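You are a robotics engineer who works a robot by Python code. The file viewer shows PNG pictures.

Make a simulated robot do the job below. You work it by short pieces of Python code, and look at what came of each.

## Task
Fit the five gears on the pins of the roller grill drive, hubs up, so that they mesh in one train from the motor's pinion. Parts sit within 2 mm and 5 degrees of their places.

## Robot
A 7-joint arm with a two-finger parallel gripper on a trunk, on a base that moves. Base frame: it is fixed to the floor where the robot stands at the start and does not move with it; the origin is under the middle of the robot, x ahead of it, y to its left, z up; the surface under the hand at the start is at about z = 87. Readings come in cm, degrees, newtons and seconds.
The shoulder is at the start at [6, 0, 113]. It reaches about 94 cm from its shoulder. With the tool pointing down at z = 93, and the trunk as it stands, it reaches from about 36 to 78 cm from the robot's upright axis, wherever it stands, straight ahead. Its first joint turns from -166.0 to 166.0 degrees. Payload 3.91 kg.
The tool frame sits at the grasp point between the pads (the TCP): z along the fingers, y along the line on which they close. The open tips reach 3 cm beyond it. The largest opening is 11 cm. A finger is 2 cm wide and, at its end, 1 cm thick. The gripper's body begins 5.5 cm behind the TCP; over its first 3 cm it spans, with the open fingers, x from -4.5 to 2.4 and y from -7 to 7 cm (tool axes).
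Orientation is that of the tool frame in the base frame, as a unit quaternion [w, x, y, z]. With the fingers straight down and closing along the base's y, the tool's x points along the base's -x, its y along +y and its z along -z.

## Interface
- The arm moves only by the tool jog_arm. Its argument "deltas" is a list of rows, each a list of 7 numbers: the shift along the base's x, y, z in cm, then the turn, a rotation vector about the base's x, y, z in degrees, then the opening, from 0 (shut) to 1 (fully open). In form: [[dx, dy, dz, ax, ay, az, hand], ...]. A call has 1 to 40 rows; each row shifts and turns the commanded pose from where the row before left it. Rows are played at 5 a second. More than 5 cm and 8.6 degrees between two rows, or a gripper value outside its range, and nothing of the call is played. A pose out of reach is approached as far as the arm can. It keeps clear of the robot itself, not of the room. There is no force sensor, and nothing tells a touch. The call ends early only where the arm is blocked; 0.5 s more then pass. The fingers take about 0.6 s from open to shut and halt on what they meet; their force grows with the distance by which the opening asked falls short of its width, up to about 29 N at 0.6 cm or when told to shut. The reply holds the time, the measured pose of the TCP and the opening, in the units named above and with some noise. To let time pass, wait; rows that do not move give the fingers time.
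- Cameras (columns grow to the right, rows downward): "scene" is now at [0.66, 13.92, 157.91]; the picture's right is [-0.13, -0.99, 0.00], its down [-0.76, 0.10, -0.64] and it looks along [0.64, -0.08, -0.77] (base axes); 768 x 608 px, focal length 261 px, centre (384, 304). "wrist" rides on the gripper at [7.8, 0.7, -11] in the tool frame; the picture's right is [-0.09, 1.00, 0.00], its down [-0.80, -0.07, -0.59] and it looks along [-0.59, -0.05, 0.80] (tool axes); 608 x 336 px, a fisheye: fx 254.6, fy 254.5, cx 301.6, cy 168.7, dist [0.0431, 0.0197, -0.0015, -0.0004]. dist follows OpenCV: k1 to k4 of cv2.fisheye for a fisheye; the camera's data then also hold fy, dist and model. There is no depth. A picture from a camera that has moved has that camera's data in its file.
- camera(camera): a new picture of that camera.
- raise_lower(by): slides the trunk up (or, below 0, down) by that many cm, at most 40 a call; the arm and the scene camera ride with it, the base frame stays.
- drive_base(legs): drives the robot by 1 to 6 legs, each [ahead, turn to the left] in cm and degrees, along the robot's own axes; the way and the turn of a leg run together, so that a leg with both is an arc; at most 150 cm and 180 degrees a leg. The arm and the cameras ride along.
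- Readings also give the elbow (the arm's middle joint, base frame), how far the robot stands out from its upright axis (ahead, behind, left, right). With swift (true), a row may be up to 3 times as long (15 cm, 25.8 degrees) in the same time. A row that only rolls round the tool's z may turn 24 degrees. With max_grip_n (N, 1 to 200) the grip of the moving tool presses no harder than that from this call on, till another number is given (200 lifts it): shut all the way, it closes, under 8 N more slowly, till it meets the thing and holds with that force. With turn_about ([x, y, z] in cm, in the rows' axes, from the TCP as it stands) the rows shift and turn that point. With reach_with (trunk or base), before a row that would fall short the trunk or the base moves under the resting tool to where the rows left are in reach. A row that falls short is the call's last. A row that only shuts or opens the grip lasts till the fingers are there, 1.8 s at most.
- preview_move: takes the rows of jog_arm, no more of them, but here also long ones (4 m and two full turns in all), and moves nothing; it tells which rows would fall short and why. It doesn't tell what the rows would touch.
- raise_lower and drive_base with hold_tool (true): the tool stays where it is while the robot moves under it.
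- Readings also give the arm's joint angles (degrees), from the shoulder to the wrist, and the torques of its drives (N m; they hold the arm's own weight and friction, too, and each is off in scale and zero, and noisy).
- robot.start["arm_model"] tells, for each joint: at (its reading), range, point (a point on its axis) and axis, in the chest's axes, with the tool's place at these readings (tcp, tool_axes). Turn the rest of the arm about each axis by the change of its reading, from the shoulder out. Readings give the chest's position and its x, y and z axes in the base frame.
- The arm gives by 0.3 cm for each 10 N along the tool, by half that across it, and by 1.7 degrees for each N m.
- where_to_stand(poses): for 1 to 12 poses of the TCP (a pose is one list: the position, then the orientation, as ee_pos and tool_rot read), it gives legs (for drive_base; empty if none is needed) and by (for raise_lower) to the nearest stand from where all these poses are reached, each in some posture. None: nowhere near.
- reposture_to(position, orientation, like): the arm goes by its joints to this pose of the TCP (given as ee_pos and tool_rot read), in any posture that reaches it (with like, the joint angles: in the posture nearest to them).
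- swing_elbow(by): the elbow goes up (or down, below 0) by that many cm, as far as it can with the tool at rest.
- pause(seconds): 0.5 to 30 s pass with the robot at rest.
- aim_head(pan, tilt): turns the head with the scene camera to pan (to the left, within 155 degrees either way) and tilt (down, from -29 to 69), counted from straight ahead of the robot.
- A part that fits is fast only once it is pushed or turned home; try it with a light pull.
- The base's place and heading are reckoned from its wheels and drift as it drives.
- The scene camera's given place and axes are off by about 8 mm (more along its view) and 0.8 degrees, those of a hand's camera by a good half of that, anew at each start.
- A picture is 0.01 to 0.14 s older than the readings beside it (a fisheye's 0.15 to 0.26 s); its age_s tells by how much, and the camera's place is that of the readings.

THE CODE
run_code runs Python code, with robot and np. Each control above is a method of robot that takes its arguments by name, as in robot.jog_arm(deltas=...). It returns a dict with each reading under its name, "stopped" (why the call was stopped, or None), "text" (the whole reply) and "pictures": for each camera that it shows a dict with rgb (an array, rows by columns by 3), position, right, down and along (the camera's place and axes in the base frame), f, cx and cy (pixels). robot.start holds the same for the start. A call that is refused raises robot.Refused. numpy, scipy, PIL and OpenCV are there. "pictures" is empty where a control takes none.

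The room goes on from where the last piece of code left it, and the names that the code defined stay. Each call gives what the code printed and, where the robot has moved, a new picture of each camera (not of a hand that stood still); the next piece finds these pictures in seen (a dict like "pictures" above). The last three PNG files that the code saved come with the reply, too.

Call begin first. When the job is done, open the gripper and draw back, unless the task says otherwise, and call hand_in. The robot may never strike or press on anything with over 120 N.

Request:
begin()

```text
The code runs in /workdir/runs/start0.
time_s: 0.0
ee_pos: [43.28, -12.9, 119.89]
tool_rot: [0.002, 0.0, 1.0, 0.0]
gripper_width: 10.97
joint angles: [-17.7, 3.5, -38.5, 110.3, 2.4, 66.9, -21.7]
joint torques: [0.45, -9.24, -0.5, -8.09, 0.08, 0.03, 0.19]
elbow: [11.68, -0.53, 150.41]
trunk travel left (down, up): [-57.5, 3.5]
robot x, y, heading: [-0.24, 0.09, -0.1]
stands out: [48.3, 25.0, 25.8, 25.8]
chest position: [0.04, -0.01, 113.01]
chest axes: [[1.0, 0.0, 0.0], [0.0, 1.0, 0.0], [0.0, 0.0, 1.0]]
head pan, tilt: [-7.5, 50.0]
at 0 s; pictures: scene, wrist
```

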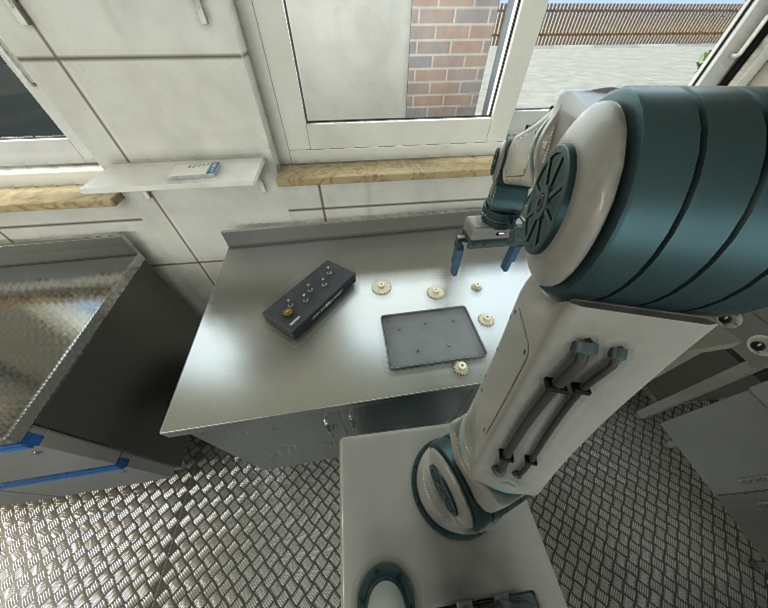

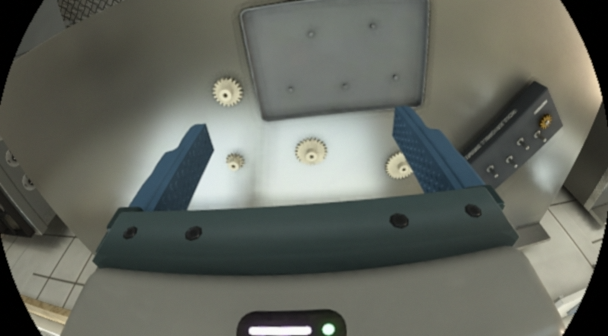

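```python
import json, cv2
from PIL import Image
s=robot.start
def show(d,ind=0):
    for k,v in d.items():
        if isinstance(v,dict):
            print(' '*ind,k); show(v,ind+2)
        elif isinstance(v,np.ndarray) and v.size>30: print(' '*ind,k,v.shape)
        else: print(' '*ind,k,v)
show(s)
im=s['pictures']['scene']['rgb']
Image.fromarray(im[230:410,240:540]).resize((1200,720),Image.LANCZOS).save('a.png')
Image.fromarray(s['pictures']['wrist']['rgb']).resize((1216,672),Image.LANCZOS).save('b.png')
```

```text
stopped None
 text time_s: 0.0
ee_pos: [43.28, -12.9, 119.89]
tool_rot: [0.002, 0.0, 1.0, 0.0]
gripper_width: 10.97
joint angles: [-17.7, 3.5, -38.5, 110.3, 2.4, 66.9, -21.7]
joint torques: [0.45, -9.24, -0.5, -8.09, 0.08, 0.03, 0.19]
elbow: [11.68, -0.53, 150.41]
trunk travel left (down, up): [-57.5, 3.5]
robot x, y, heading: [-0.24, 0.09, -0.1]
stands out: [48.3, 25.0, 25.8, 25.8]
chest position: [0.04, -0.01, 113.01]
chest axes: [[1.0, 0.0, 0.0], [0.0, 1.0, 0.0], [0.0, 0.0, 1.0]]
head pan, tilt: [-7.5, 50.0]
 time_s 0.0
 ee_pos [43.28, -12.9, 119.89]
 tool_rot [0.002, 0.0, 1.0, 0.0]
 gripper_width 10.97
 joint angles [-17.7, 3.5, -38.5, 110.3, 2.4, 66.9, -21.7]
 joint torques [0.45, -9.24, -0.5, -8.09, 0.08, 0.03, 0.19]
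 elbow [11.68, -0.53, 150.41]
 trunk travel left (down, up) [-57.5, 3.5]
 robot x, y, heading [-0.24, 0.09, -0.1]
 stands out [48.3, 25.0, 25.8, 25.8]
 chest position [0.04, -0.01, 113.01]
 chest axes [[1.0, 0.0, 0.0], [0.0, 1.0, 0.0], [0.0, 0.0, 1.0]]
 head pan, tilt [-7.5, 50.0]
 pictures
   scene
     position [  0.66  13.92 157.91]
     right [-0.131  -0.9914  0.    ]
     down [-0.7594  0.1003 -0.6429]
     along [ 0.6374 -0.0842 -0.7659]
     f 261.0
     cx 384.0
     cy 304.0
     age_s 0.047
     rgb (608, 768, 3)
   wrist
     position [ 35.33 -12.31 131.1 ]
     right [ 0.0885  0.9961 -0.0019]
     down [ 0.8007 -0.0701  0.595 ]
     along [ 0.5926 -0.0542 -0.8036]
     f 254.6
     cx 301.6
     cy 168.7
     fy 254.5
     dist [ 0.0431  0.0197 -0.0015 -0.0004]
     model fisheye
     age_s 0.212
     rgb (336, 608, 3)
 arm_model
   at [-17.68, 3.51, -38.47, 110.34, 2.35, 66.86, -21.66]
   range [[-164.0, 164.0], [-84.0, 118.0], [-147.0, 147.0], [2.0, 147.0], [-164.0, 164.0], [-115.0, 115.0], [-172.0, 172.0]]
   point [[6.0, 0.0, -15.99], [6.0, 0.0, 0.01], [6.66, 0.21, 11.39], [11.74, -0.64, 37.75], [22.75, -4.85, 36.84], [43.1, -12.93, 27.51], [43.11, -12.94, 20.51]]
   axis [[0.0, 0.0, -1.0], [-0.3037, 0.9528, 0.0], [0.0583, 0.0186, 0.9981], [0.3538, 0.9345, -0.038], [0.855, -0.3397, -0.3919], [0.3691, 0.9294, -0.0003], [0.0009, -0.0007, -1.0]]
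   slides [False, False, False, False, False, False, False]
   tcp [43.12, -12.95, 7.01]
   tool_axes [[-1.0, 0.0, -0.0009], [0.0, 1.0, -0.0007], [0.0009, -0.0007, -1.0]]
at 0 s; pictures: a.png, b.png
```

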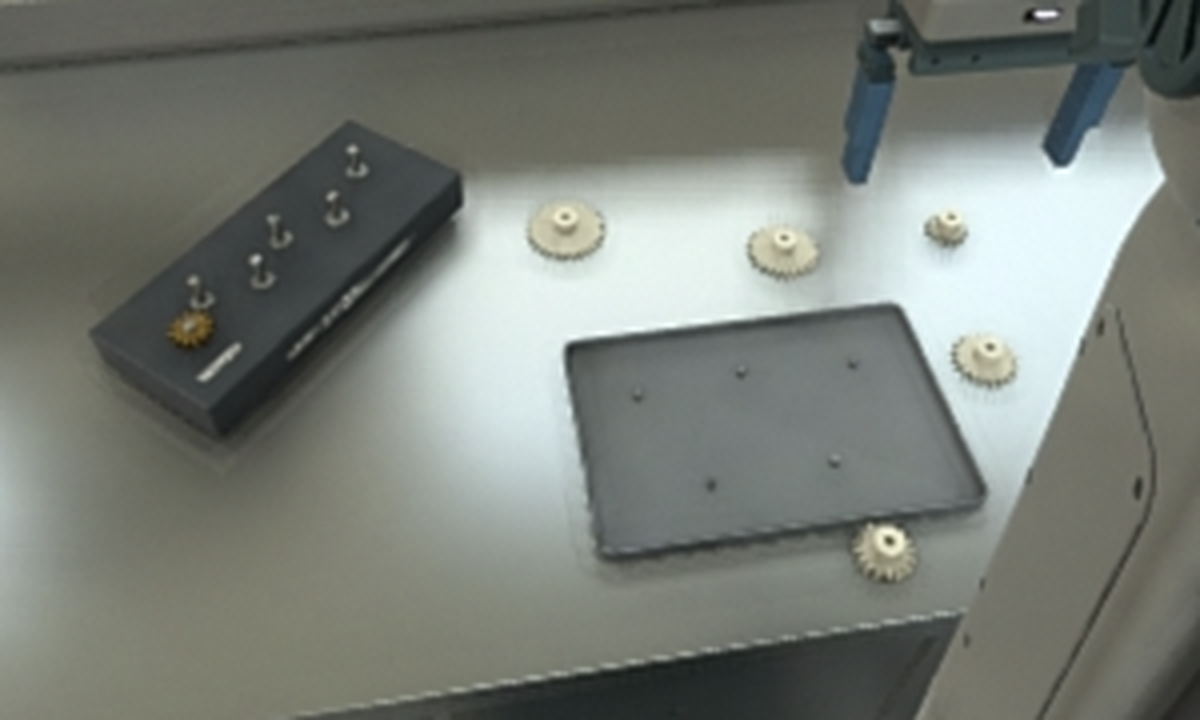

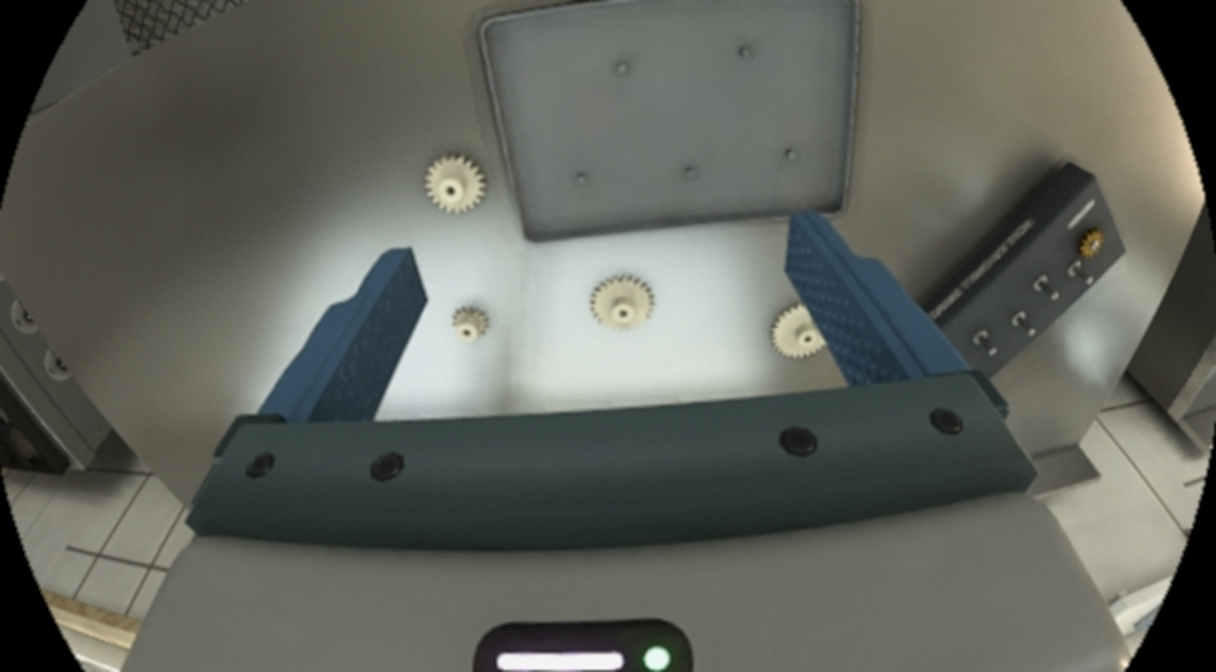

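```python
from scipy.spatial.transform import Rotation as Rot
from scipy.optimize import least_squares
def camR(c): return np.array([c['right'],c['down'],c['along']],float).T
def ray(c,u,v):
    u=np.asarray(u,float);v=np.asarray(v,float)
    x=(u-c['cx'])/c['f']; y=(v-c['cy'])/c.get('fy',c['f'])
    if c.get('model')=='fisheye':
        td=np.hypot(x,y); k=c['dist']; t=td.copy()
        for i in range(12):
            t2=t*t
            f=t*(1+k[0]*t2+k[1]*t2**2+k[2]*t2**3+k[3]*t2**4)-td
            df=1+3*k[0]*t2+5*k[1]*t2**2+7*k[2]*t2**3+9*k[3]*t2**4
            t=t-f/df
        s=np.sin(t)/np.maximum(td,1e-9)
        d=np.stack([x*s,y*s,np.cos(t)],-1)
    else:
        d=np.stack([x,y,np.ones_like(x)],-1); d/=np.linalg.norm(d,axis=-1,keepdims=True)
    return d@camR(c).T
def proj(c,P):
    q=(np.asarray(P,float)-np.array(c['position']))@camR(c)
    if c.get('model')=='fisheye':
        r=np.hypot(q[...,0],q[...,1]); t=np.arctan2(r,q[...,2]); k=c['dist']; t2=t*t
        td=t*(1+k[0]*t2+k[1]*t2**2+k[2]*t2**3+k[3]*t2**4)
        s=td/np.maximum(r,1e-9)
        return np.stack([c['cx']+c['f']*q[...,0]*s,c['cy']+c['fy']*q[...,1]*s],-1)
    return np.stack([c['cx']+c['f']*q[...,0]/q[...,2],c['cy']+c['f']*q[...,1]/q[...,2]],-1)
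def onz(c,u,v,z):
    d=ray(c,u,v); p=np.array(c['position']); t=(z-p[2])/d[...,2]
    return p+d*t[...,None] if np.ndim(t) else p+d*t
def tri(obs):
    A=np.zeros((3,3));b=np.zeros(3)
    for c,u,v in obs:
        d=ray(c,u,v);M=np.eye(3)-np.outer(d,d);A+=M;b+=M@np.array(c['position'])
    P=np.linalg.solve(A,b)
    return P,[np.round(proj(c,P)-[u,v],1) for c,u,v in obs]
np.set_printoptions(precision=2,suppress=True,linewidth=150)
S=s['pictures']['scene'];W=s['pictures']['wrist']
def sc(x,y): return (240+x/4-.375,230+y/4-.375)
for n,a,b in [('G1',(565,217),(807,339)),('G2',(784,239),(623,313)),('G3',(950,219),(467,332)),('G4',(990,347),(451,190)),('pinion',(190,326),(1094,244)),('pin5',(353,151),None),('G5',(888,541),None)]:
    if b: print(n,tri([(S,*sc(*a)),(W,b[0]/2-.25,b[1]/2-.25)]))
    print(n,onz(S,*sc(*a),89))
for a in [(90,333),(350,122),(461,175),(215,413)]: print(onz(S,*sc(*a),91))
```

```text
G1 (array([67.64,  6.31, 89.54]), [array([-0.2, -0.8]), array([-0.4, -1.3])])
G1 [67.76  6.22 89.  ]
G2 (array([ 63.24, -13.13,  88.66]), [array([-0.6, -1. ]), array([-1. , -1.9])])
G2 [ 62.41 -13.07  89.  ]
G3 (array([ 66.41, -30.87,  85.51]), [array([-0.8, -0.7]), array([-1.2, -1.2])])
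G3 [ 62.87 -28.86  89.  ]
G4 (array([ 49.45, -27.79,  87.34]), [array([-0.2, -0.2]), array([-0.4, -0.3])])
G4 [ 48.22 -26.85  89.  ]
pinion (array([54.89, 37.27, 94.09]), [array([-0. , -0.1]), array([ 0. , -0.1])])
pinion [59.18 39.12 89.  ]
pin5 [79.41 25.64 89.  ]
G5 [ 32.36 -12.84  89.  ]
[57.8  46.38 91.  ]
[81.38 25.61 91.  ]
[72.48 15.34 91.  ]
[48.53 35.59 91.  ]
at 0 s; pictures: none, as the robot has not moved
```

```python
for a in [(161,433),(480,385),(230,248),(455,229)]: print(onz(S,*a,87))
def Rq(q): return Rot.from_quat([q[1],q[2],q[3],q[0]])
def qR(R):
    q=R.as_quat(); return [q[3],q[0],q[1],q[2]]
R0=Rot.from_quat([0,1,0,0])
def Ryaw(yaw,tilt=0,roll=0): # tilt about tool y; yaw about base z
    return Rot.from_euler('z',yaw,degrees=True)*Rot.from_euler('y',tilt,degrees=True)*Rot.from_euler('x',roll,degrees=True)*R0
state={'r':s,'hand':1.0,'p':np.array(s['ee_pos']),'R':R0}
LOG=[]
def rows_to(p,R,hand=None,step=4.0,astep=7.0,p0=None,R0_=None):
    p0=state['p'] if p0 is None else p0; Ra=state['R'] if R0_ is None else R0_
    dp=np.array(p,float)-p0; rv=(R*Ra.inv()).as_rotvec(degrees=True)
    n=int(max(1,np.ceil(np.linalg.norm(dp)/step),np.ceil(np.linalg.norm(rv)/astep)))
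    h=state['hand'] if hand is None else hand
    return [list(dp/n)+list(rv/n)+[h] for i in range(n)]
def brief(r):
    R=Rq(r['tool_rot']); e=(R*R0.inv()).as_euler('ZYX',degrees=True)
    print('t',r['time_s'],'pos',r['ee_pos'],'ypr',np.round(e,2),'w',r['gripper_width'],'stop',r['stopped'],'q',r['joint angles'])
def move(p,R=None,hand=None,step=4.0,astep=7.0,verbose=True,**kw):
    R=state['R'] if R is None else R
    rows=rows_to(p,R,hand,step,astep)
    for i in range(0,len(rows),40):
        r=robot.jog_arm(deltas=rows[i:i+40],**kw)
        if r['stopped']: break
    state['r']=r
    if hand is not None: state['hand']=hand
    if r['stopped']:
        print('STOPPED',r['text']); state['p']=np.array(r['ee_pos']); state['R']=Rq(r['tool_rot'])
    else:
        state['p']=np.array(p,float); state['R']=R
    if verbose: brief(r)
    return r
r=move([54,-13,108],Ryaw(0))
print(r['text']); print(r['pictures'].keys())
c=robot.camera(camera='wrist'); show(c)
```

```text
[25.13 67.08 87.  ]
[ 26.63 -16.76  87.  ]
[99.76 68.04 87.  ]
[100.71 -32.78  87.  ]
t 1.5 pos [53.73, -13.03, 107.98] ypr [ 0.   -0.11  0.  ] w 10.97 stop None q [-9.8, 27.5, -32.8, 101.8, 17.6, 55.8, -30.0]
time_s: 1.5
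ee_pos: [53.73, -13.03, 107.98]
tool_rot: [0.001, 0.0, 1.0, 0.0]
gripper_width: 10.97
joint angles: [-9.8, 27.5, -32.8, 101.8, 17.6, 55.8, -30.0]
joint torques: [-0.35, -17.33, -2.68, -6.84, 0.22, -0.05, 0.2]
elbow: [26.26, 1.53, 145.16]
joints allow a turn about the tool's z of: [240.0, -210.0]
trunk travel left (down, up): [-57.5, 3.5]
robot x, y, heading: [-0.24, 0.09, -0.1]
stands out: [59.5, 25.0, 25.8, 25.8]
chest position: [0.01, -0.02, 113.02]
chest axes: [[1.0, 0.0, 0.0003], [0.0, 1.0, 0.0], [-0.0003, 0.0, 1.0]]
head pan, tilt: [-7.5, 50.0]
dict_keys([])
 stopped None
 text taken
 taken 
 pictures
   wrist
     position [ 46.   -12.34 119.31]
     right [ 0.09  1.   -0.  ]
     down [ 0.8  -0.07  0.59]
     along [ 0.59 -0.05 -0.8 ]
     f 254.6
     cx 301.6
     cy 168.7
     fy 254.5
     dist [ 0.04  0.02 -0.   -0.  ]
     model fisheye
     age_s 0.214
     rgb (336, 608, 3)
at 2 s; pictures: scene, wrist
```

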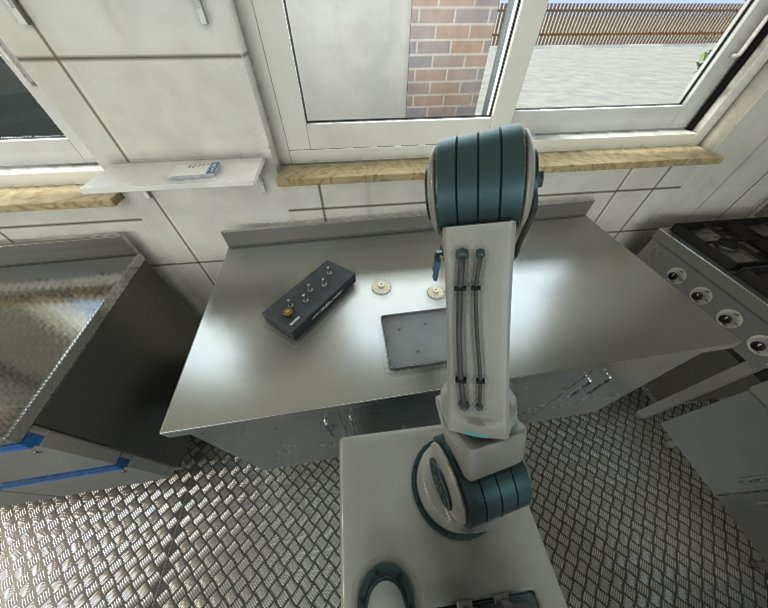

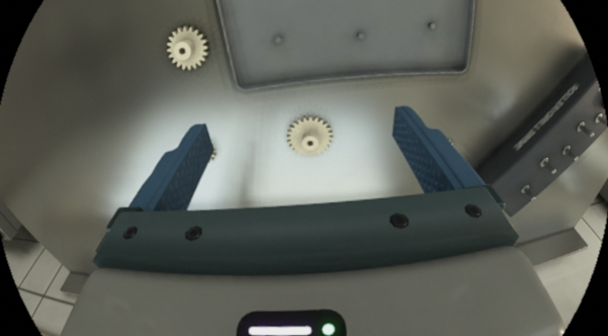

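```python
P=[];Q=[];J=[];T=[]
for i in range(8):
    r=robot.pause(seconds=0.5); P.append(r['ee_pos']);Q.append(r['tool_rot']);J.append(r['joint angles']);T.append(r['joint torques'])
    c=robot.camera(camera='wrist')['pictures']['wrist']; print(r['ee_pos'],r['tool_rot'],r['gripper_width'],r['joint angles'],list(c['position']),list(c['along']),r['chest position'])
print(np.mean(P,0),np.std(P,0)); print(np.std(T,0))
for a in [(198,284),(257,261),(274,219),(333,198),(353,151)]: print(onz(S,*sc(*a),94.5))
for tgt in [(73,25,97),(74,25,94),(56,38,95),(33,-13,90)]:
    print(tgt,robot.preview_move(deltas=[list(np.array(tgt)-state['p'])+[0,0,0,1]])['text'])
```

```text
[53.74, -13.02, 107.95] [0.002, 0.0, 1.0, 0.0] 10.97 [-9.9, 27.5, -32.8, 102.0, 17.6, 55.7, -30.0] [np.float64(46.01), np.float64(-12.33), np.float64(119.26)] [np.float64(0.593), np.float64(-0.0527), np.float64(-0.8034)] [0.05, -0.01, 113.01]
[53.74, -13.02, 107.95] [0.001, 0.0, 1.0, 0.0] 10.97 [-9.9, 27.5, -32.8, 102.0, 17.6, 55.7, -30.0] [np.float64(46.0), np.float64(-12.33), np.float64(119.27)] [np.float64(0.593), np.float64(-0.0527), np.float64(-0.8035)] [0.05, -0.01, 113.01]
[53.74, -13.02, 107.96] [0.001, 0.0, 1.0, 0.0] 10.97 [-9.9, 27.5, -32.8, 102.0, 17.6, 55.7, -30.0] [np.float64(46.0), np.float64(-12.33), np.float64(119.27)] [np.float64(0.593), np.float64(-0.0527), np.float64(-0.8035)] [0.05, -0.01, 113.01]
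[53.74, -13.02, 107.95] [0.001, 0.0, 1.0, 0.0] 10.97 [-9.9, 27.5, -32.8, 102.0, 17.6, 55.7, -30.0] [np.float64(46.0), np.float64(-12.33), np.float64(119.27)] [np.float64(0.5929), np.float64(-0.0527), np.float64(-0.8035)] [0.05, -0.01, 113.01]
[53.74, -13.02, 107.95] [0.001, 0.0, 1.0, 0.0] 10.97 [-9.9, 27.5, -32.8, 102.0, 17.6, 55.7, -30.0] [np.float64(46.0), np.float64(-12.33), np.float64(119.27)] [np.float64(0.5929), np.float64(-0.0527), np.float64(-0.8035)] [0.05, -0.01, 113.01]
[53.74, -13.02, 107.95] [0.001, 0.0, 1.0, 0.0] 10.97 [-9.9, 27.5, -32.8, 102.0, 17.6, 55.7, -30.0] [np.float64(46.0), np.float64(-12.33), np.float64(119.27)] [np.float64(0.5929), np.float64(-0.0527), np.float64(-0.8035)] [0.05, -0.01, 113.01]
[53.74, -13.02, 107.95] [0.001, 0.0, 1.0, 0.0] 10.97 [-9.9, 27.5, -32.8, 102.0, 17.6, 55.7, -30.0] [np.float64(46.0), np.float64(-12.33), np.float64(119.27)] [np.float64(0.5929), np.float64(-0.0527), np.float64(-0.8035)] [0.05, -0.01, 113.01]
[53.74, -13.02, 107.95] [0.001, 0.0, 1.0, 0.0] 10.97 [-9.9, 27.5, -32.8, 102.0, 17.6, 55.7, -30.0] [np.float64(46.0), np.float64(-12.33), np.float64(119.27)] [np.float64(0.5929), np.float64(-0.0527), np.float64(-0.8035)] [0.05, -0.01, 113.01]
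[ 53.74 -13.02 107.95] [0. 0. 0.]
[0.12 0.14 0.13 0.22 0.02 0.02 0.01]
[58.82 36.93 94.5 ]
[60.72 32.4  94.5 ]
[65.4  31.28 94.5 ]
[67.29 26.38 94.5 ]
[73.12 24.7  94.5 ]
(73, 25, 97) every row is in reach
(74, 25, 94) every row is in reach
(56, 38, 95) every row is in reach
(33, -13, 90) every row is in reach
at 6 s; pictures: scene, wrist
```

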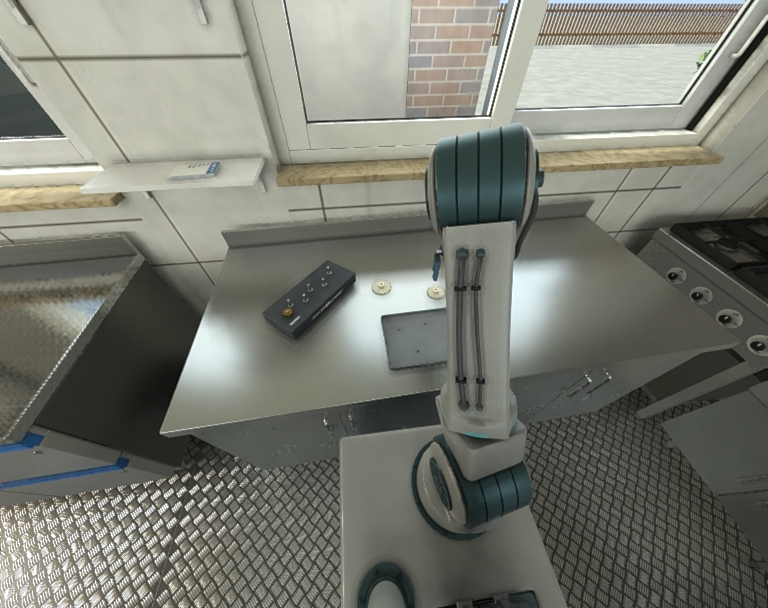

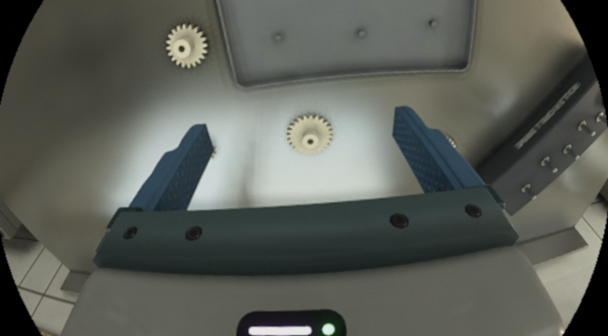

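```python
import pickle,os
SN=[]
def snap(n=1,wait=0.6,tag=''):
    r=robot.pause(seconds=wait); state['r']=r
    ims=[]
    for i in range(n):
        c=robot.camera(camera='wrist')['pictures']['wrist']; ims.append(c['rgb'].astype(np.float32))
    c=dict(c); c['img']=np.mean(ims,0); c['ee']=np.array(r['ee_pos']); c['q']=r['tool_rot']; c['w']=r['gripper_width']; c['tag']=tag; c['J']=r['joint angles']; c['T']=r['joint torques']
    SN.append(c); c['id']=len(SN)-1
    return c
def crop(c,u0,v0,u1,v1,k=4,grid=False):
    img=c['img'] if isinstance(c,dict) and 'img' in c else (c['rgb'] if isinstance(c,dict) else c)
    M=np.array([[1/k,0,u0],[0,1/k,v0]],float)
    o=cv2.warpAffine(np.asarray(img,np.float32),M,(int((u1-u0)*k),int((v1-v0)*k)),flags=cv2.INTER_CUBIC|cv2.WARP_INVERSE_MAP)
    return np.clip(o,0,255).astype(np.uint8)
def save(im,n): Image.fromarray(np.ascontiguousarray(im)).save(n)
move([60,10,110],Ryaw(10))
move([66,30,106],Ryaw(25))
c=snap(3,tag='drive'); save(crop(c,0,0,608,336,2),'a.png')
move([64,30,106],Ryaw(45,20))
c=snap(3,tag='drive'); save(crop(c,0,0,608,336,2),'b.png')
```

```text
t 7.3 pos [59.8, 9.98, 110.11] ypr [ 9.87  0.01 -0.11] w 10.97 stop None q [-29.2, 32.3, -26.9, 88.7, 15.7, 62.8, -11.2]
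t 9.0 pos [65.78, 29.78, 106.01] ypr [24.82 -0.05  0.22] w 10.97 stop None q [-35.3, 53.3, -19.9, 55.1, 16.7, 73.9, -6.4]
t 11.0 pos [63.83, 29.99, 106.02] ypr [44.9  20.19 -0.01] w 10.97 stop None q [-32.9, 68.2, -17.6, 26.2, 9.3, 105.5, -20.4]
at 12 s; pictures: scene, wrist, a.png, b.png
```

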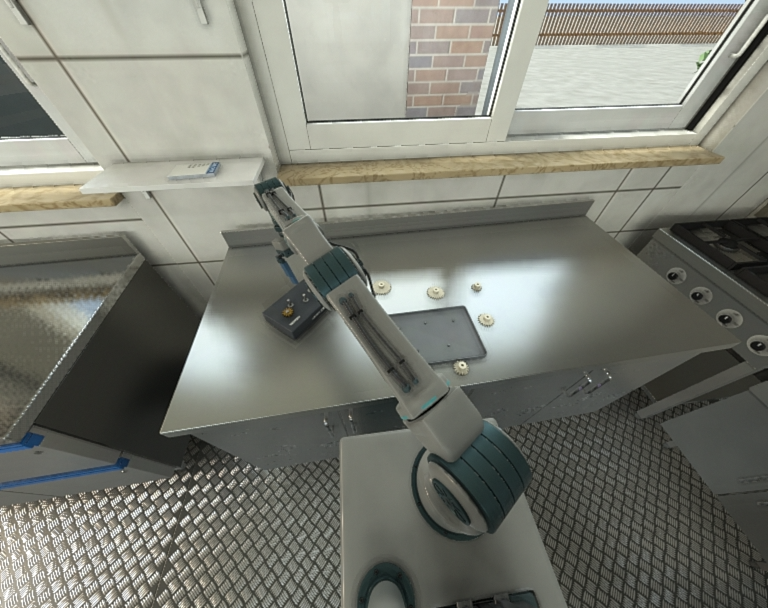

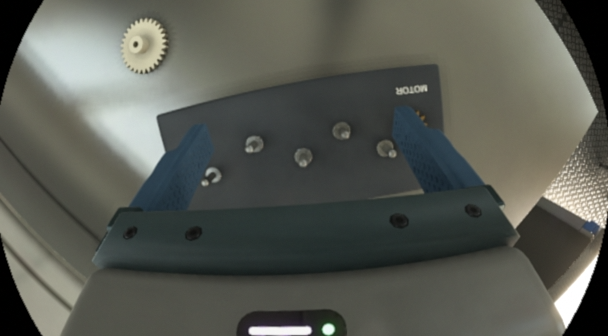

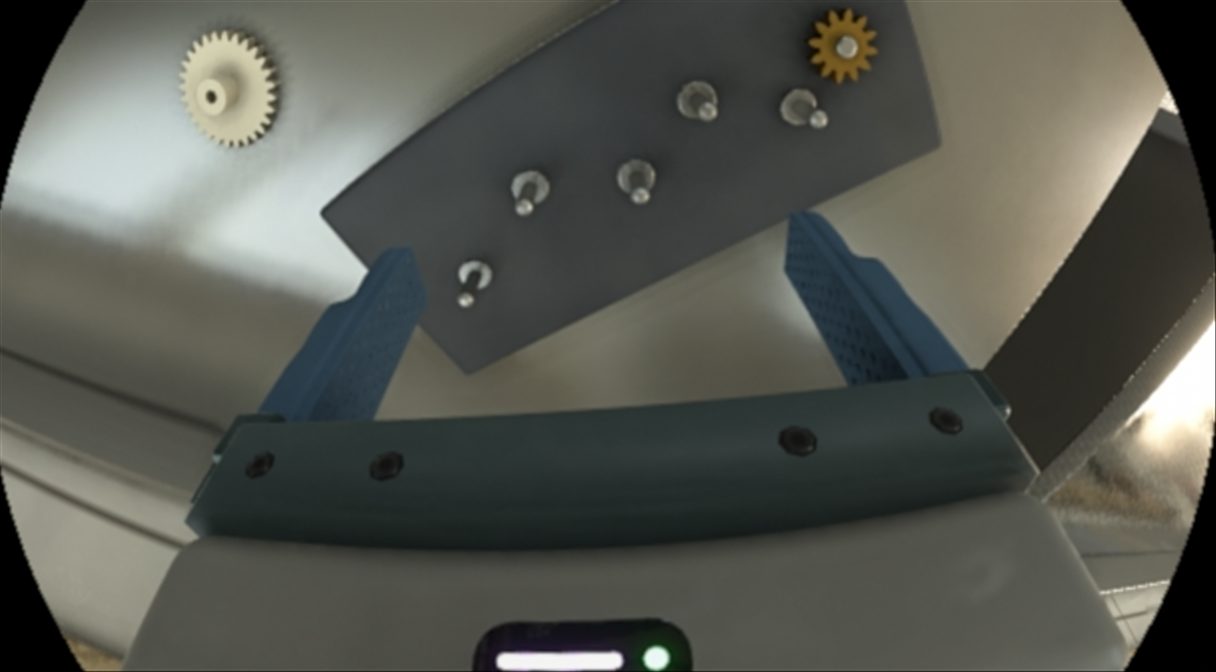

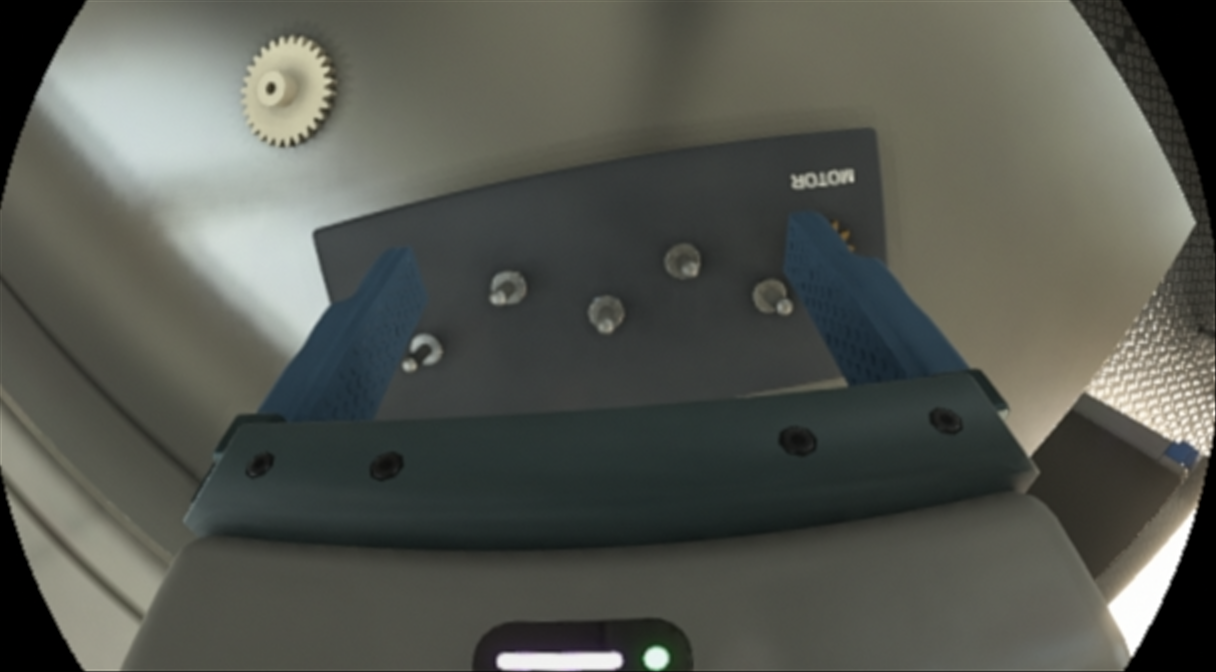

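```python
def sheet(cs,name,k=1,cols=2):
    ims=[crop(c,0,0,608,336,k) for c in cs]
    for im,c in zip(ims,cs): cv2.putText(im,str(c['id']),(5,int(330*k)),0,0.8,(255,255,0),2)
    while len(ims)%cols: ims.append(np.zeros_like(ims[0]))
    save(np.vstack([np.hstack(ims[i:i+cols]) for i in range(0,len(ims),cols)]),name)
n0=len(SN)
for p,R in [([60,31,102],Ryaw(45,0)),([58,37,102],Ryaw(0,0)),([62,32,103],Ryaw(-40,0)),([67,27,102],Ryaw(-40,0)),([66,25,102],Ryaw(20,0)),([62,28,103],Ryaw(90,0)),([56,25,106],Ryaw(45,-15)),([58,35,102],Ryaw(90,10))]:
    move(p,R); snap(3,tag='drive')
sheet(SN[n0:],'a.png')
```

```text
t 12.6 pos [59.79, 31.0, 102.07] ypr [45.03 -0.32 -0.13] w 10.97 stop None q [-40.1, 46.6, -17.5, 74.7, 14.4, 60.5, -24.3]
t 15.1 pos [57.78, 36.73, 102.19] ypr [-0.11 -0.11 -0.23] w 10.97 stop None q [-49.7, 50.7, -26.2, 69.4, 21.8, 64.7, 22.8]
t 17.2 pos [61.86, 31.98, 103.19] ypr [-39.99   0.11  -0.04] w 10.97 stop None q [-47.6, 53.2, -35.1, 66.4, 29.5, 69.0, 53.3]
t 18.7 pos [66.84, 26.96, 102.05] ypr [-39.88   0.07  -0.15] w 10.97 stop None q [-39.4, 57.3, -33.9, 59.3, 29.7, 71.2, 48.8]
t 21.5 pos [65.72, 24.9, 102.08] ypr [20.04 -0.09 -0.13] w 10.97 stop None q [-34.4, 51.9, -22.6, 65.7, 19.3, 65.8, -8.2]
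t 24.6 pos [61.92, 28.06, 103.06] ypr [89.92 -0.08 -0.24] w 10.97 stop None q [-31.1, 45.7, -7.8, 72.9, 6.3, 61.5, -67.3]
t 27.1 pos [55.8, 24.97, 106.11] ypr [ 44.69 -15.19   0.09] w 10.97 stop None q [-36.3, 28.5, -15.3, 101.1, 20.6, 38.7, -35.8]
t 29.7 pos [57.88, 34.85, 102.11] ypr [89.93 10.06  0.16] w 10.97 stop None q [-42.1, 50.6, -10.4, 66.2, -0.2, 69.7, -54.9]
at 30 s; pictures: scene, wrist, a.png
```

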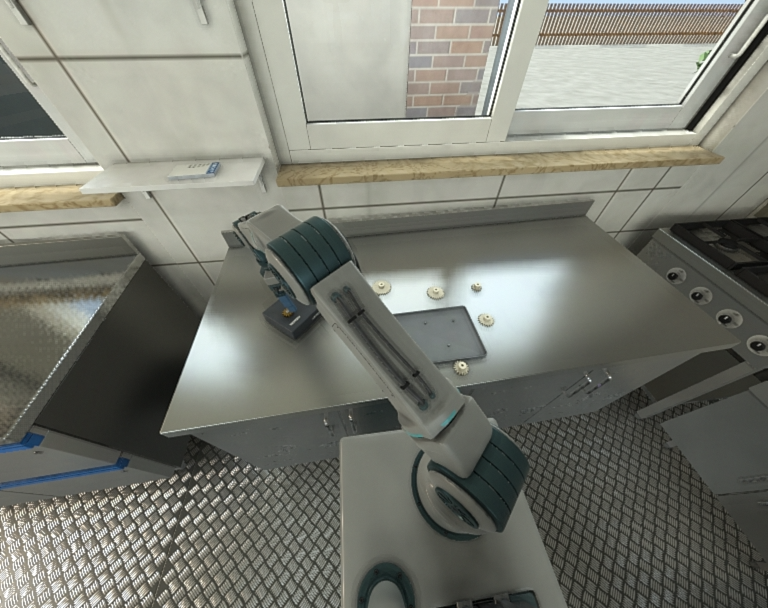

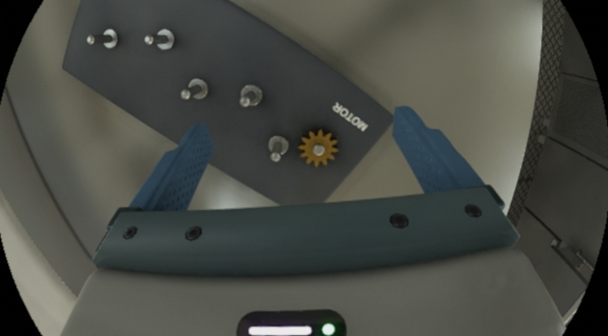

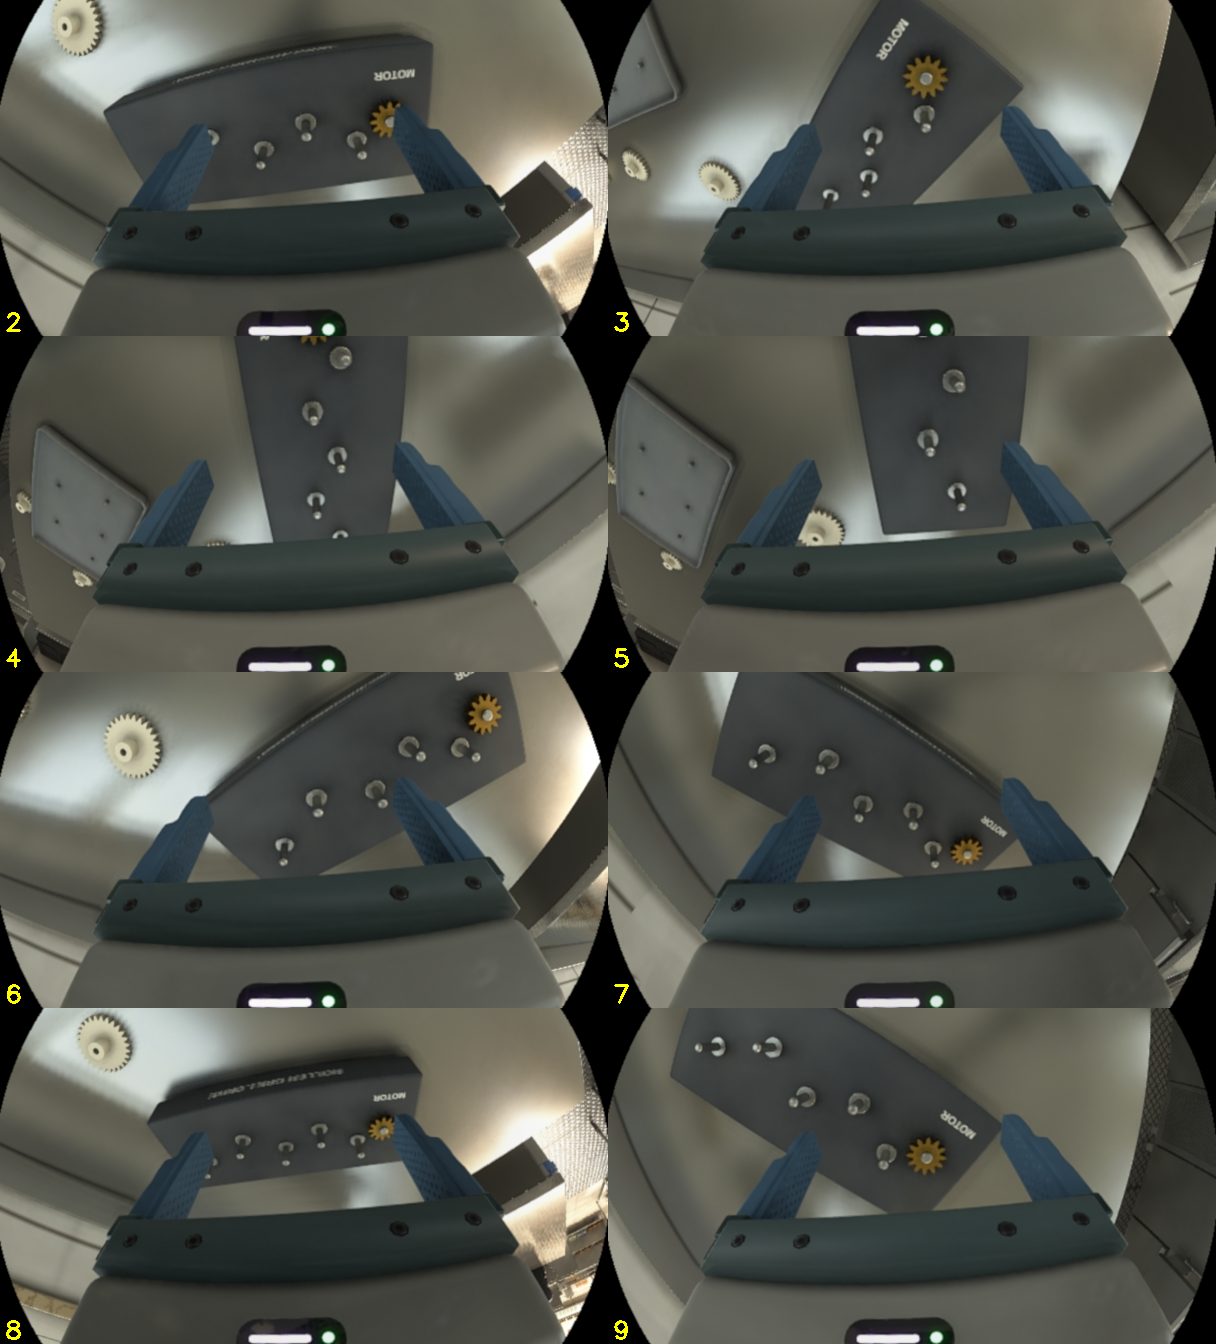

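```python
n0=len(SN)
move([62,15,106],Ryaw(40))
G0={'G1':(67.7,6.3),'G2':(62.5,-13),'G3':(63,-29),'G4':(48.5,-27)}
move([67.7,6.3,104],Ryaw(30))
for g,(x,y) in G0.items():
    a=np.degrees(np.arctan2(y,x-6))
    yaws=[a+30,a-35] if g in('G1','G3') else [a-35,a+30]
    if g=='G1': yaws=[20,-45]
    for k,yw in enumerate(yaws):
        d=np.array([np.cos(np.radians(yw)),np.sin(np.radians(yw))])*(1.0 if k==0 else 3.0)
        move([x+d[0],y+d[1],96.5],Ryaw(yw)); snap(3,tag=g)
sheet(SN[n0:],'a.png')
```

```text
t 32.3 pos [61.87, 14.95, 106.15] ypr [39.99  0.15 -0.07] w 10.97 stop None q [-27.8, 38.1, -19.7, 83.8, 13.8, 60.6, -34.9]
t 33.4 pos [67.51, 6.25, 104.06] ypr [30.02 -0.08 -0.14] w 10.97 stop None q [-18.7, 45.8, -22.2, 74.0, 17.5, 63.3, -35.3]
t 34.3 pos [68.41, 6.57, 96.54] ypr [19.81  0.13 -0.09] w 10.97 stop None q [-18.6, 53.0, -22.1, 73.8, 20.8, 57.1, -26.6]
t 37.2 pos [69.64, 4.07, 96.56] ypr [-45.28  -0.09  -0.21] w 10.97 stop None q [-22.6, 57.7, -35.6, 70.6, 33.7, 61.9, 29.5]
t 39.2 pos [63.11, -13.84, 96.6] ypr [-47.8    0.2    0.16] w 10.97 stop None q [-9.4, 51.0, -36.9, 85.5, 34.9, 55.3, 10.2]
t 42.1 pos [65.24, -12.24, 96.67] ypr [16.91  0.    0.  ] w 10.97 stop None q [-2.2, 49.7, -22.5, 80.7, 21.1, 53.7, -42.6]
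t 44.1 pos [63.67, -29.13, 96.57] ypr [ 2.86 -0.23 -0.01] w 10.97 stop None q [13.6, 56.4, -25.3, 67.6, 24.3, 60.9, -43.5]
t 47.1 pos [64.31, -31.82, 96.7] ypr [-62.26   0.04  -0.16] w 10.97 stop None q [10.7, 62.0, -38.1, 61.9, 36.2, 66.9, 15.2]
t 48.9 pos [48.92, -28.03, 96.43] ypr [-67.57   0.03  -0.16] w 10.97 stop None q [3.5, 43.8, -40.8, 103.3, 37.7, 47.4, 4.5]
t 51.8 pos [51.52, -27.37, 96.49] ypr [-2.06  0.11 -0.12] w 10.97 stop None q [12.7, 41.1, -25.2, 99.2, 23.3, 44.9, -47.1]
at 52 s; pictures: scene, wrist, a.png
```

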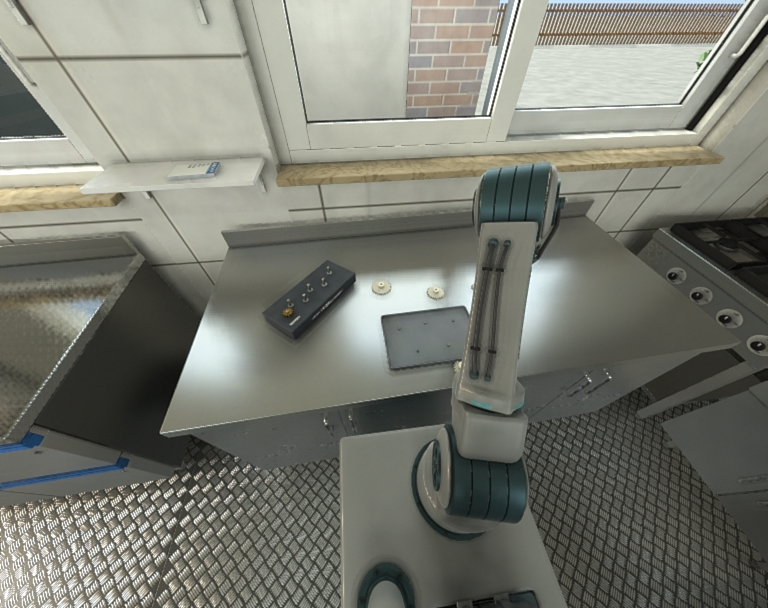

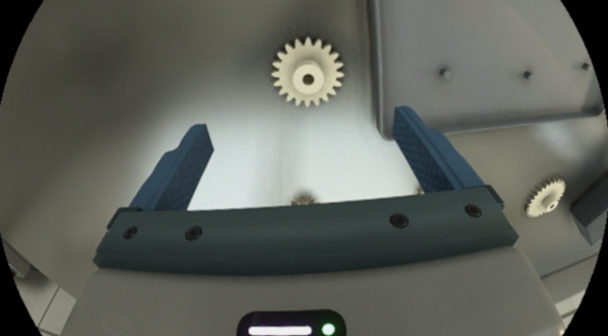

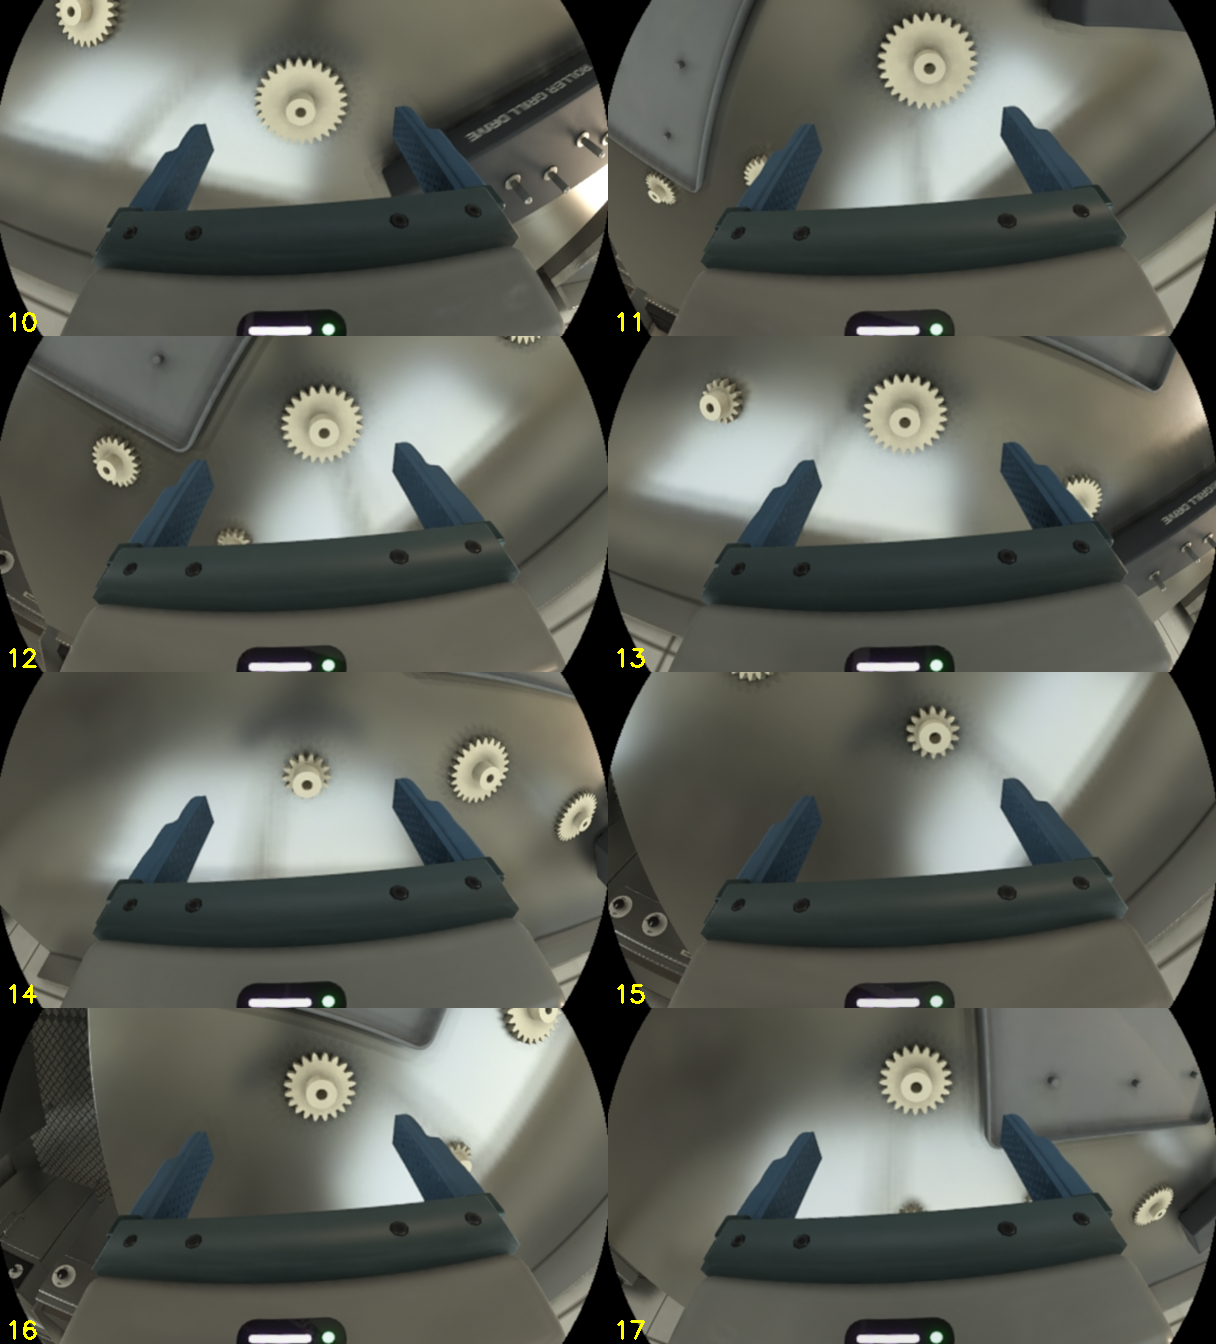

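```python
def prev(p,R):
    return robot.preview_move(deltas=rows_to(p,R,step=6,astep=15))['text']
n0=len(SN)
move([45,-18,100],Ryaw(-10))
for p,R in [([35,-14,96.5],Ryaw(-20)),([33,-15,96.5],Ryaw(-70)),([33,-13,90.5],Ryaw(-20)),([33,-13,90.5],Ryaw(-70))]: print(prev(p,R))
move([35,-13.5,96.5],Ryaw(-15)); snap(3,tag='G5')
move([33,-15,96.5],Ryaw(-75)); snap(3,tag='G5')
sheet(SN[n0:],'a.png')
```

```text
t 53.5 pos [44.86, -18.23, 99.99] ypr [-10.1   -0.14  -0.33] w 10.97 stop None q [-0.1, 26.6, -30.0, 119.2, 20.5, 39.0, -33.3]
every row is in reach
every row is in reach
every row is in reach
every row is in reach
t 54.6 pos [34.92, -13.48, 96.7] ypr [-14.95  -0.27  -0.31] w 10.97 stop None q [-2.8, 19.8, -30.6, 140.2, 24.3, 24.3, -33.5]
t 57.3 pos [32.94, -15.18, 96.57] ypr [-75.3   -0.09   0.07] w 10.97 stop None q [-10.8, 22.5, -44.6, 141.9, 37.0, 26.4, 9.7]
at 58 s; pictures: scene, wrist, a.png
```

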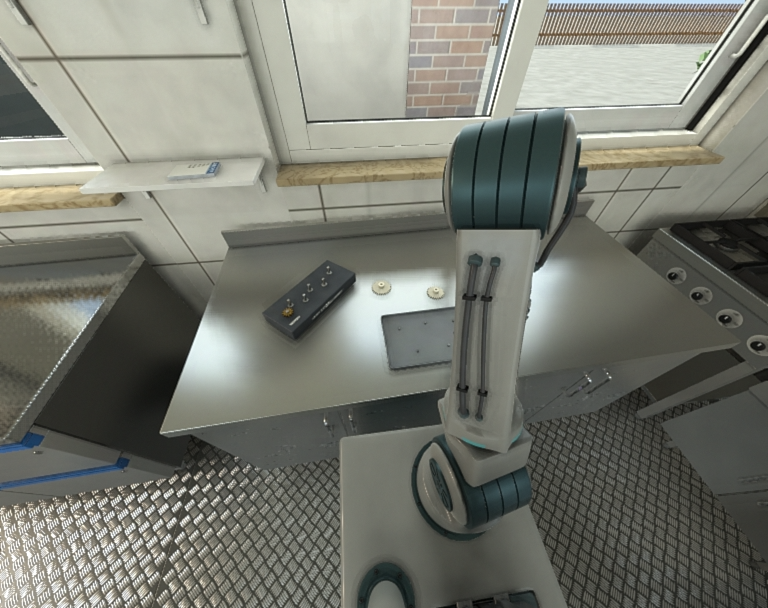

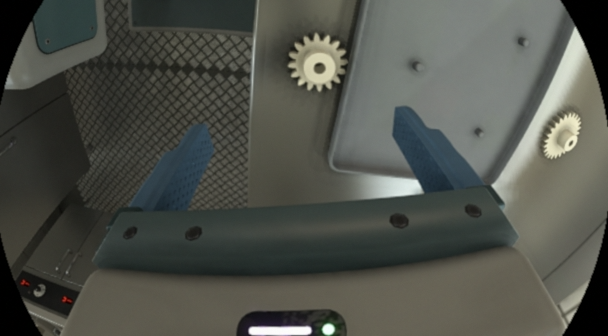

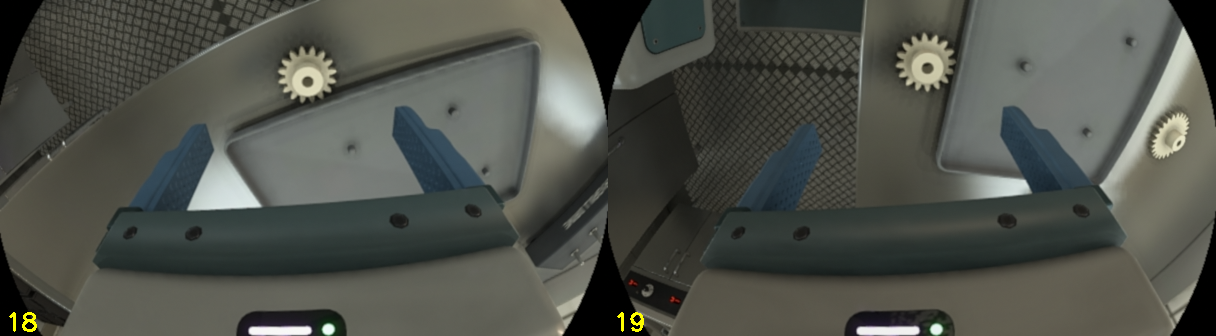

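```python
man={10:('G1',300,112),11:('G1',321,68),12:('G2',324,97),13:('G2',297,86),14:('G3',307,112),15:('G3',326,66),16:('G4',321,86),17:('G4',308,79),18:('G5',307,82),19:('G5',319,68)}
ims=[crop(SN[i],u-55,v-62,u+55,v+48,3.6) for i,(g,u,v) in man.items()]
ims+= [np.zeros_like(ims[0])]*2
save(np.vstack([np.hstack(ims[i:i+4]) for i in range(0,12,4)]),'a.png')
save(crop(SN[3],240,40,380,215,6),'b.png')
save(crop(SN[9],70,10,370,190,4.5),'c.png')
```

```text
at 58 s; pictures: a.png, b.png, c.png
```

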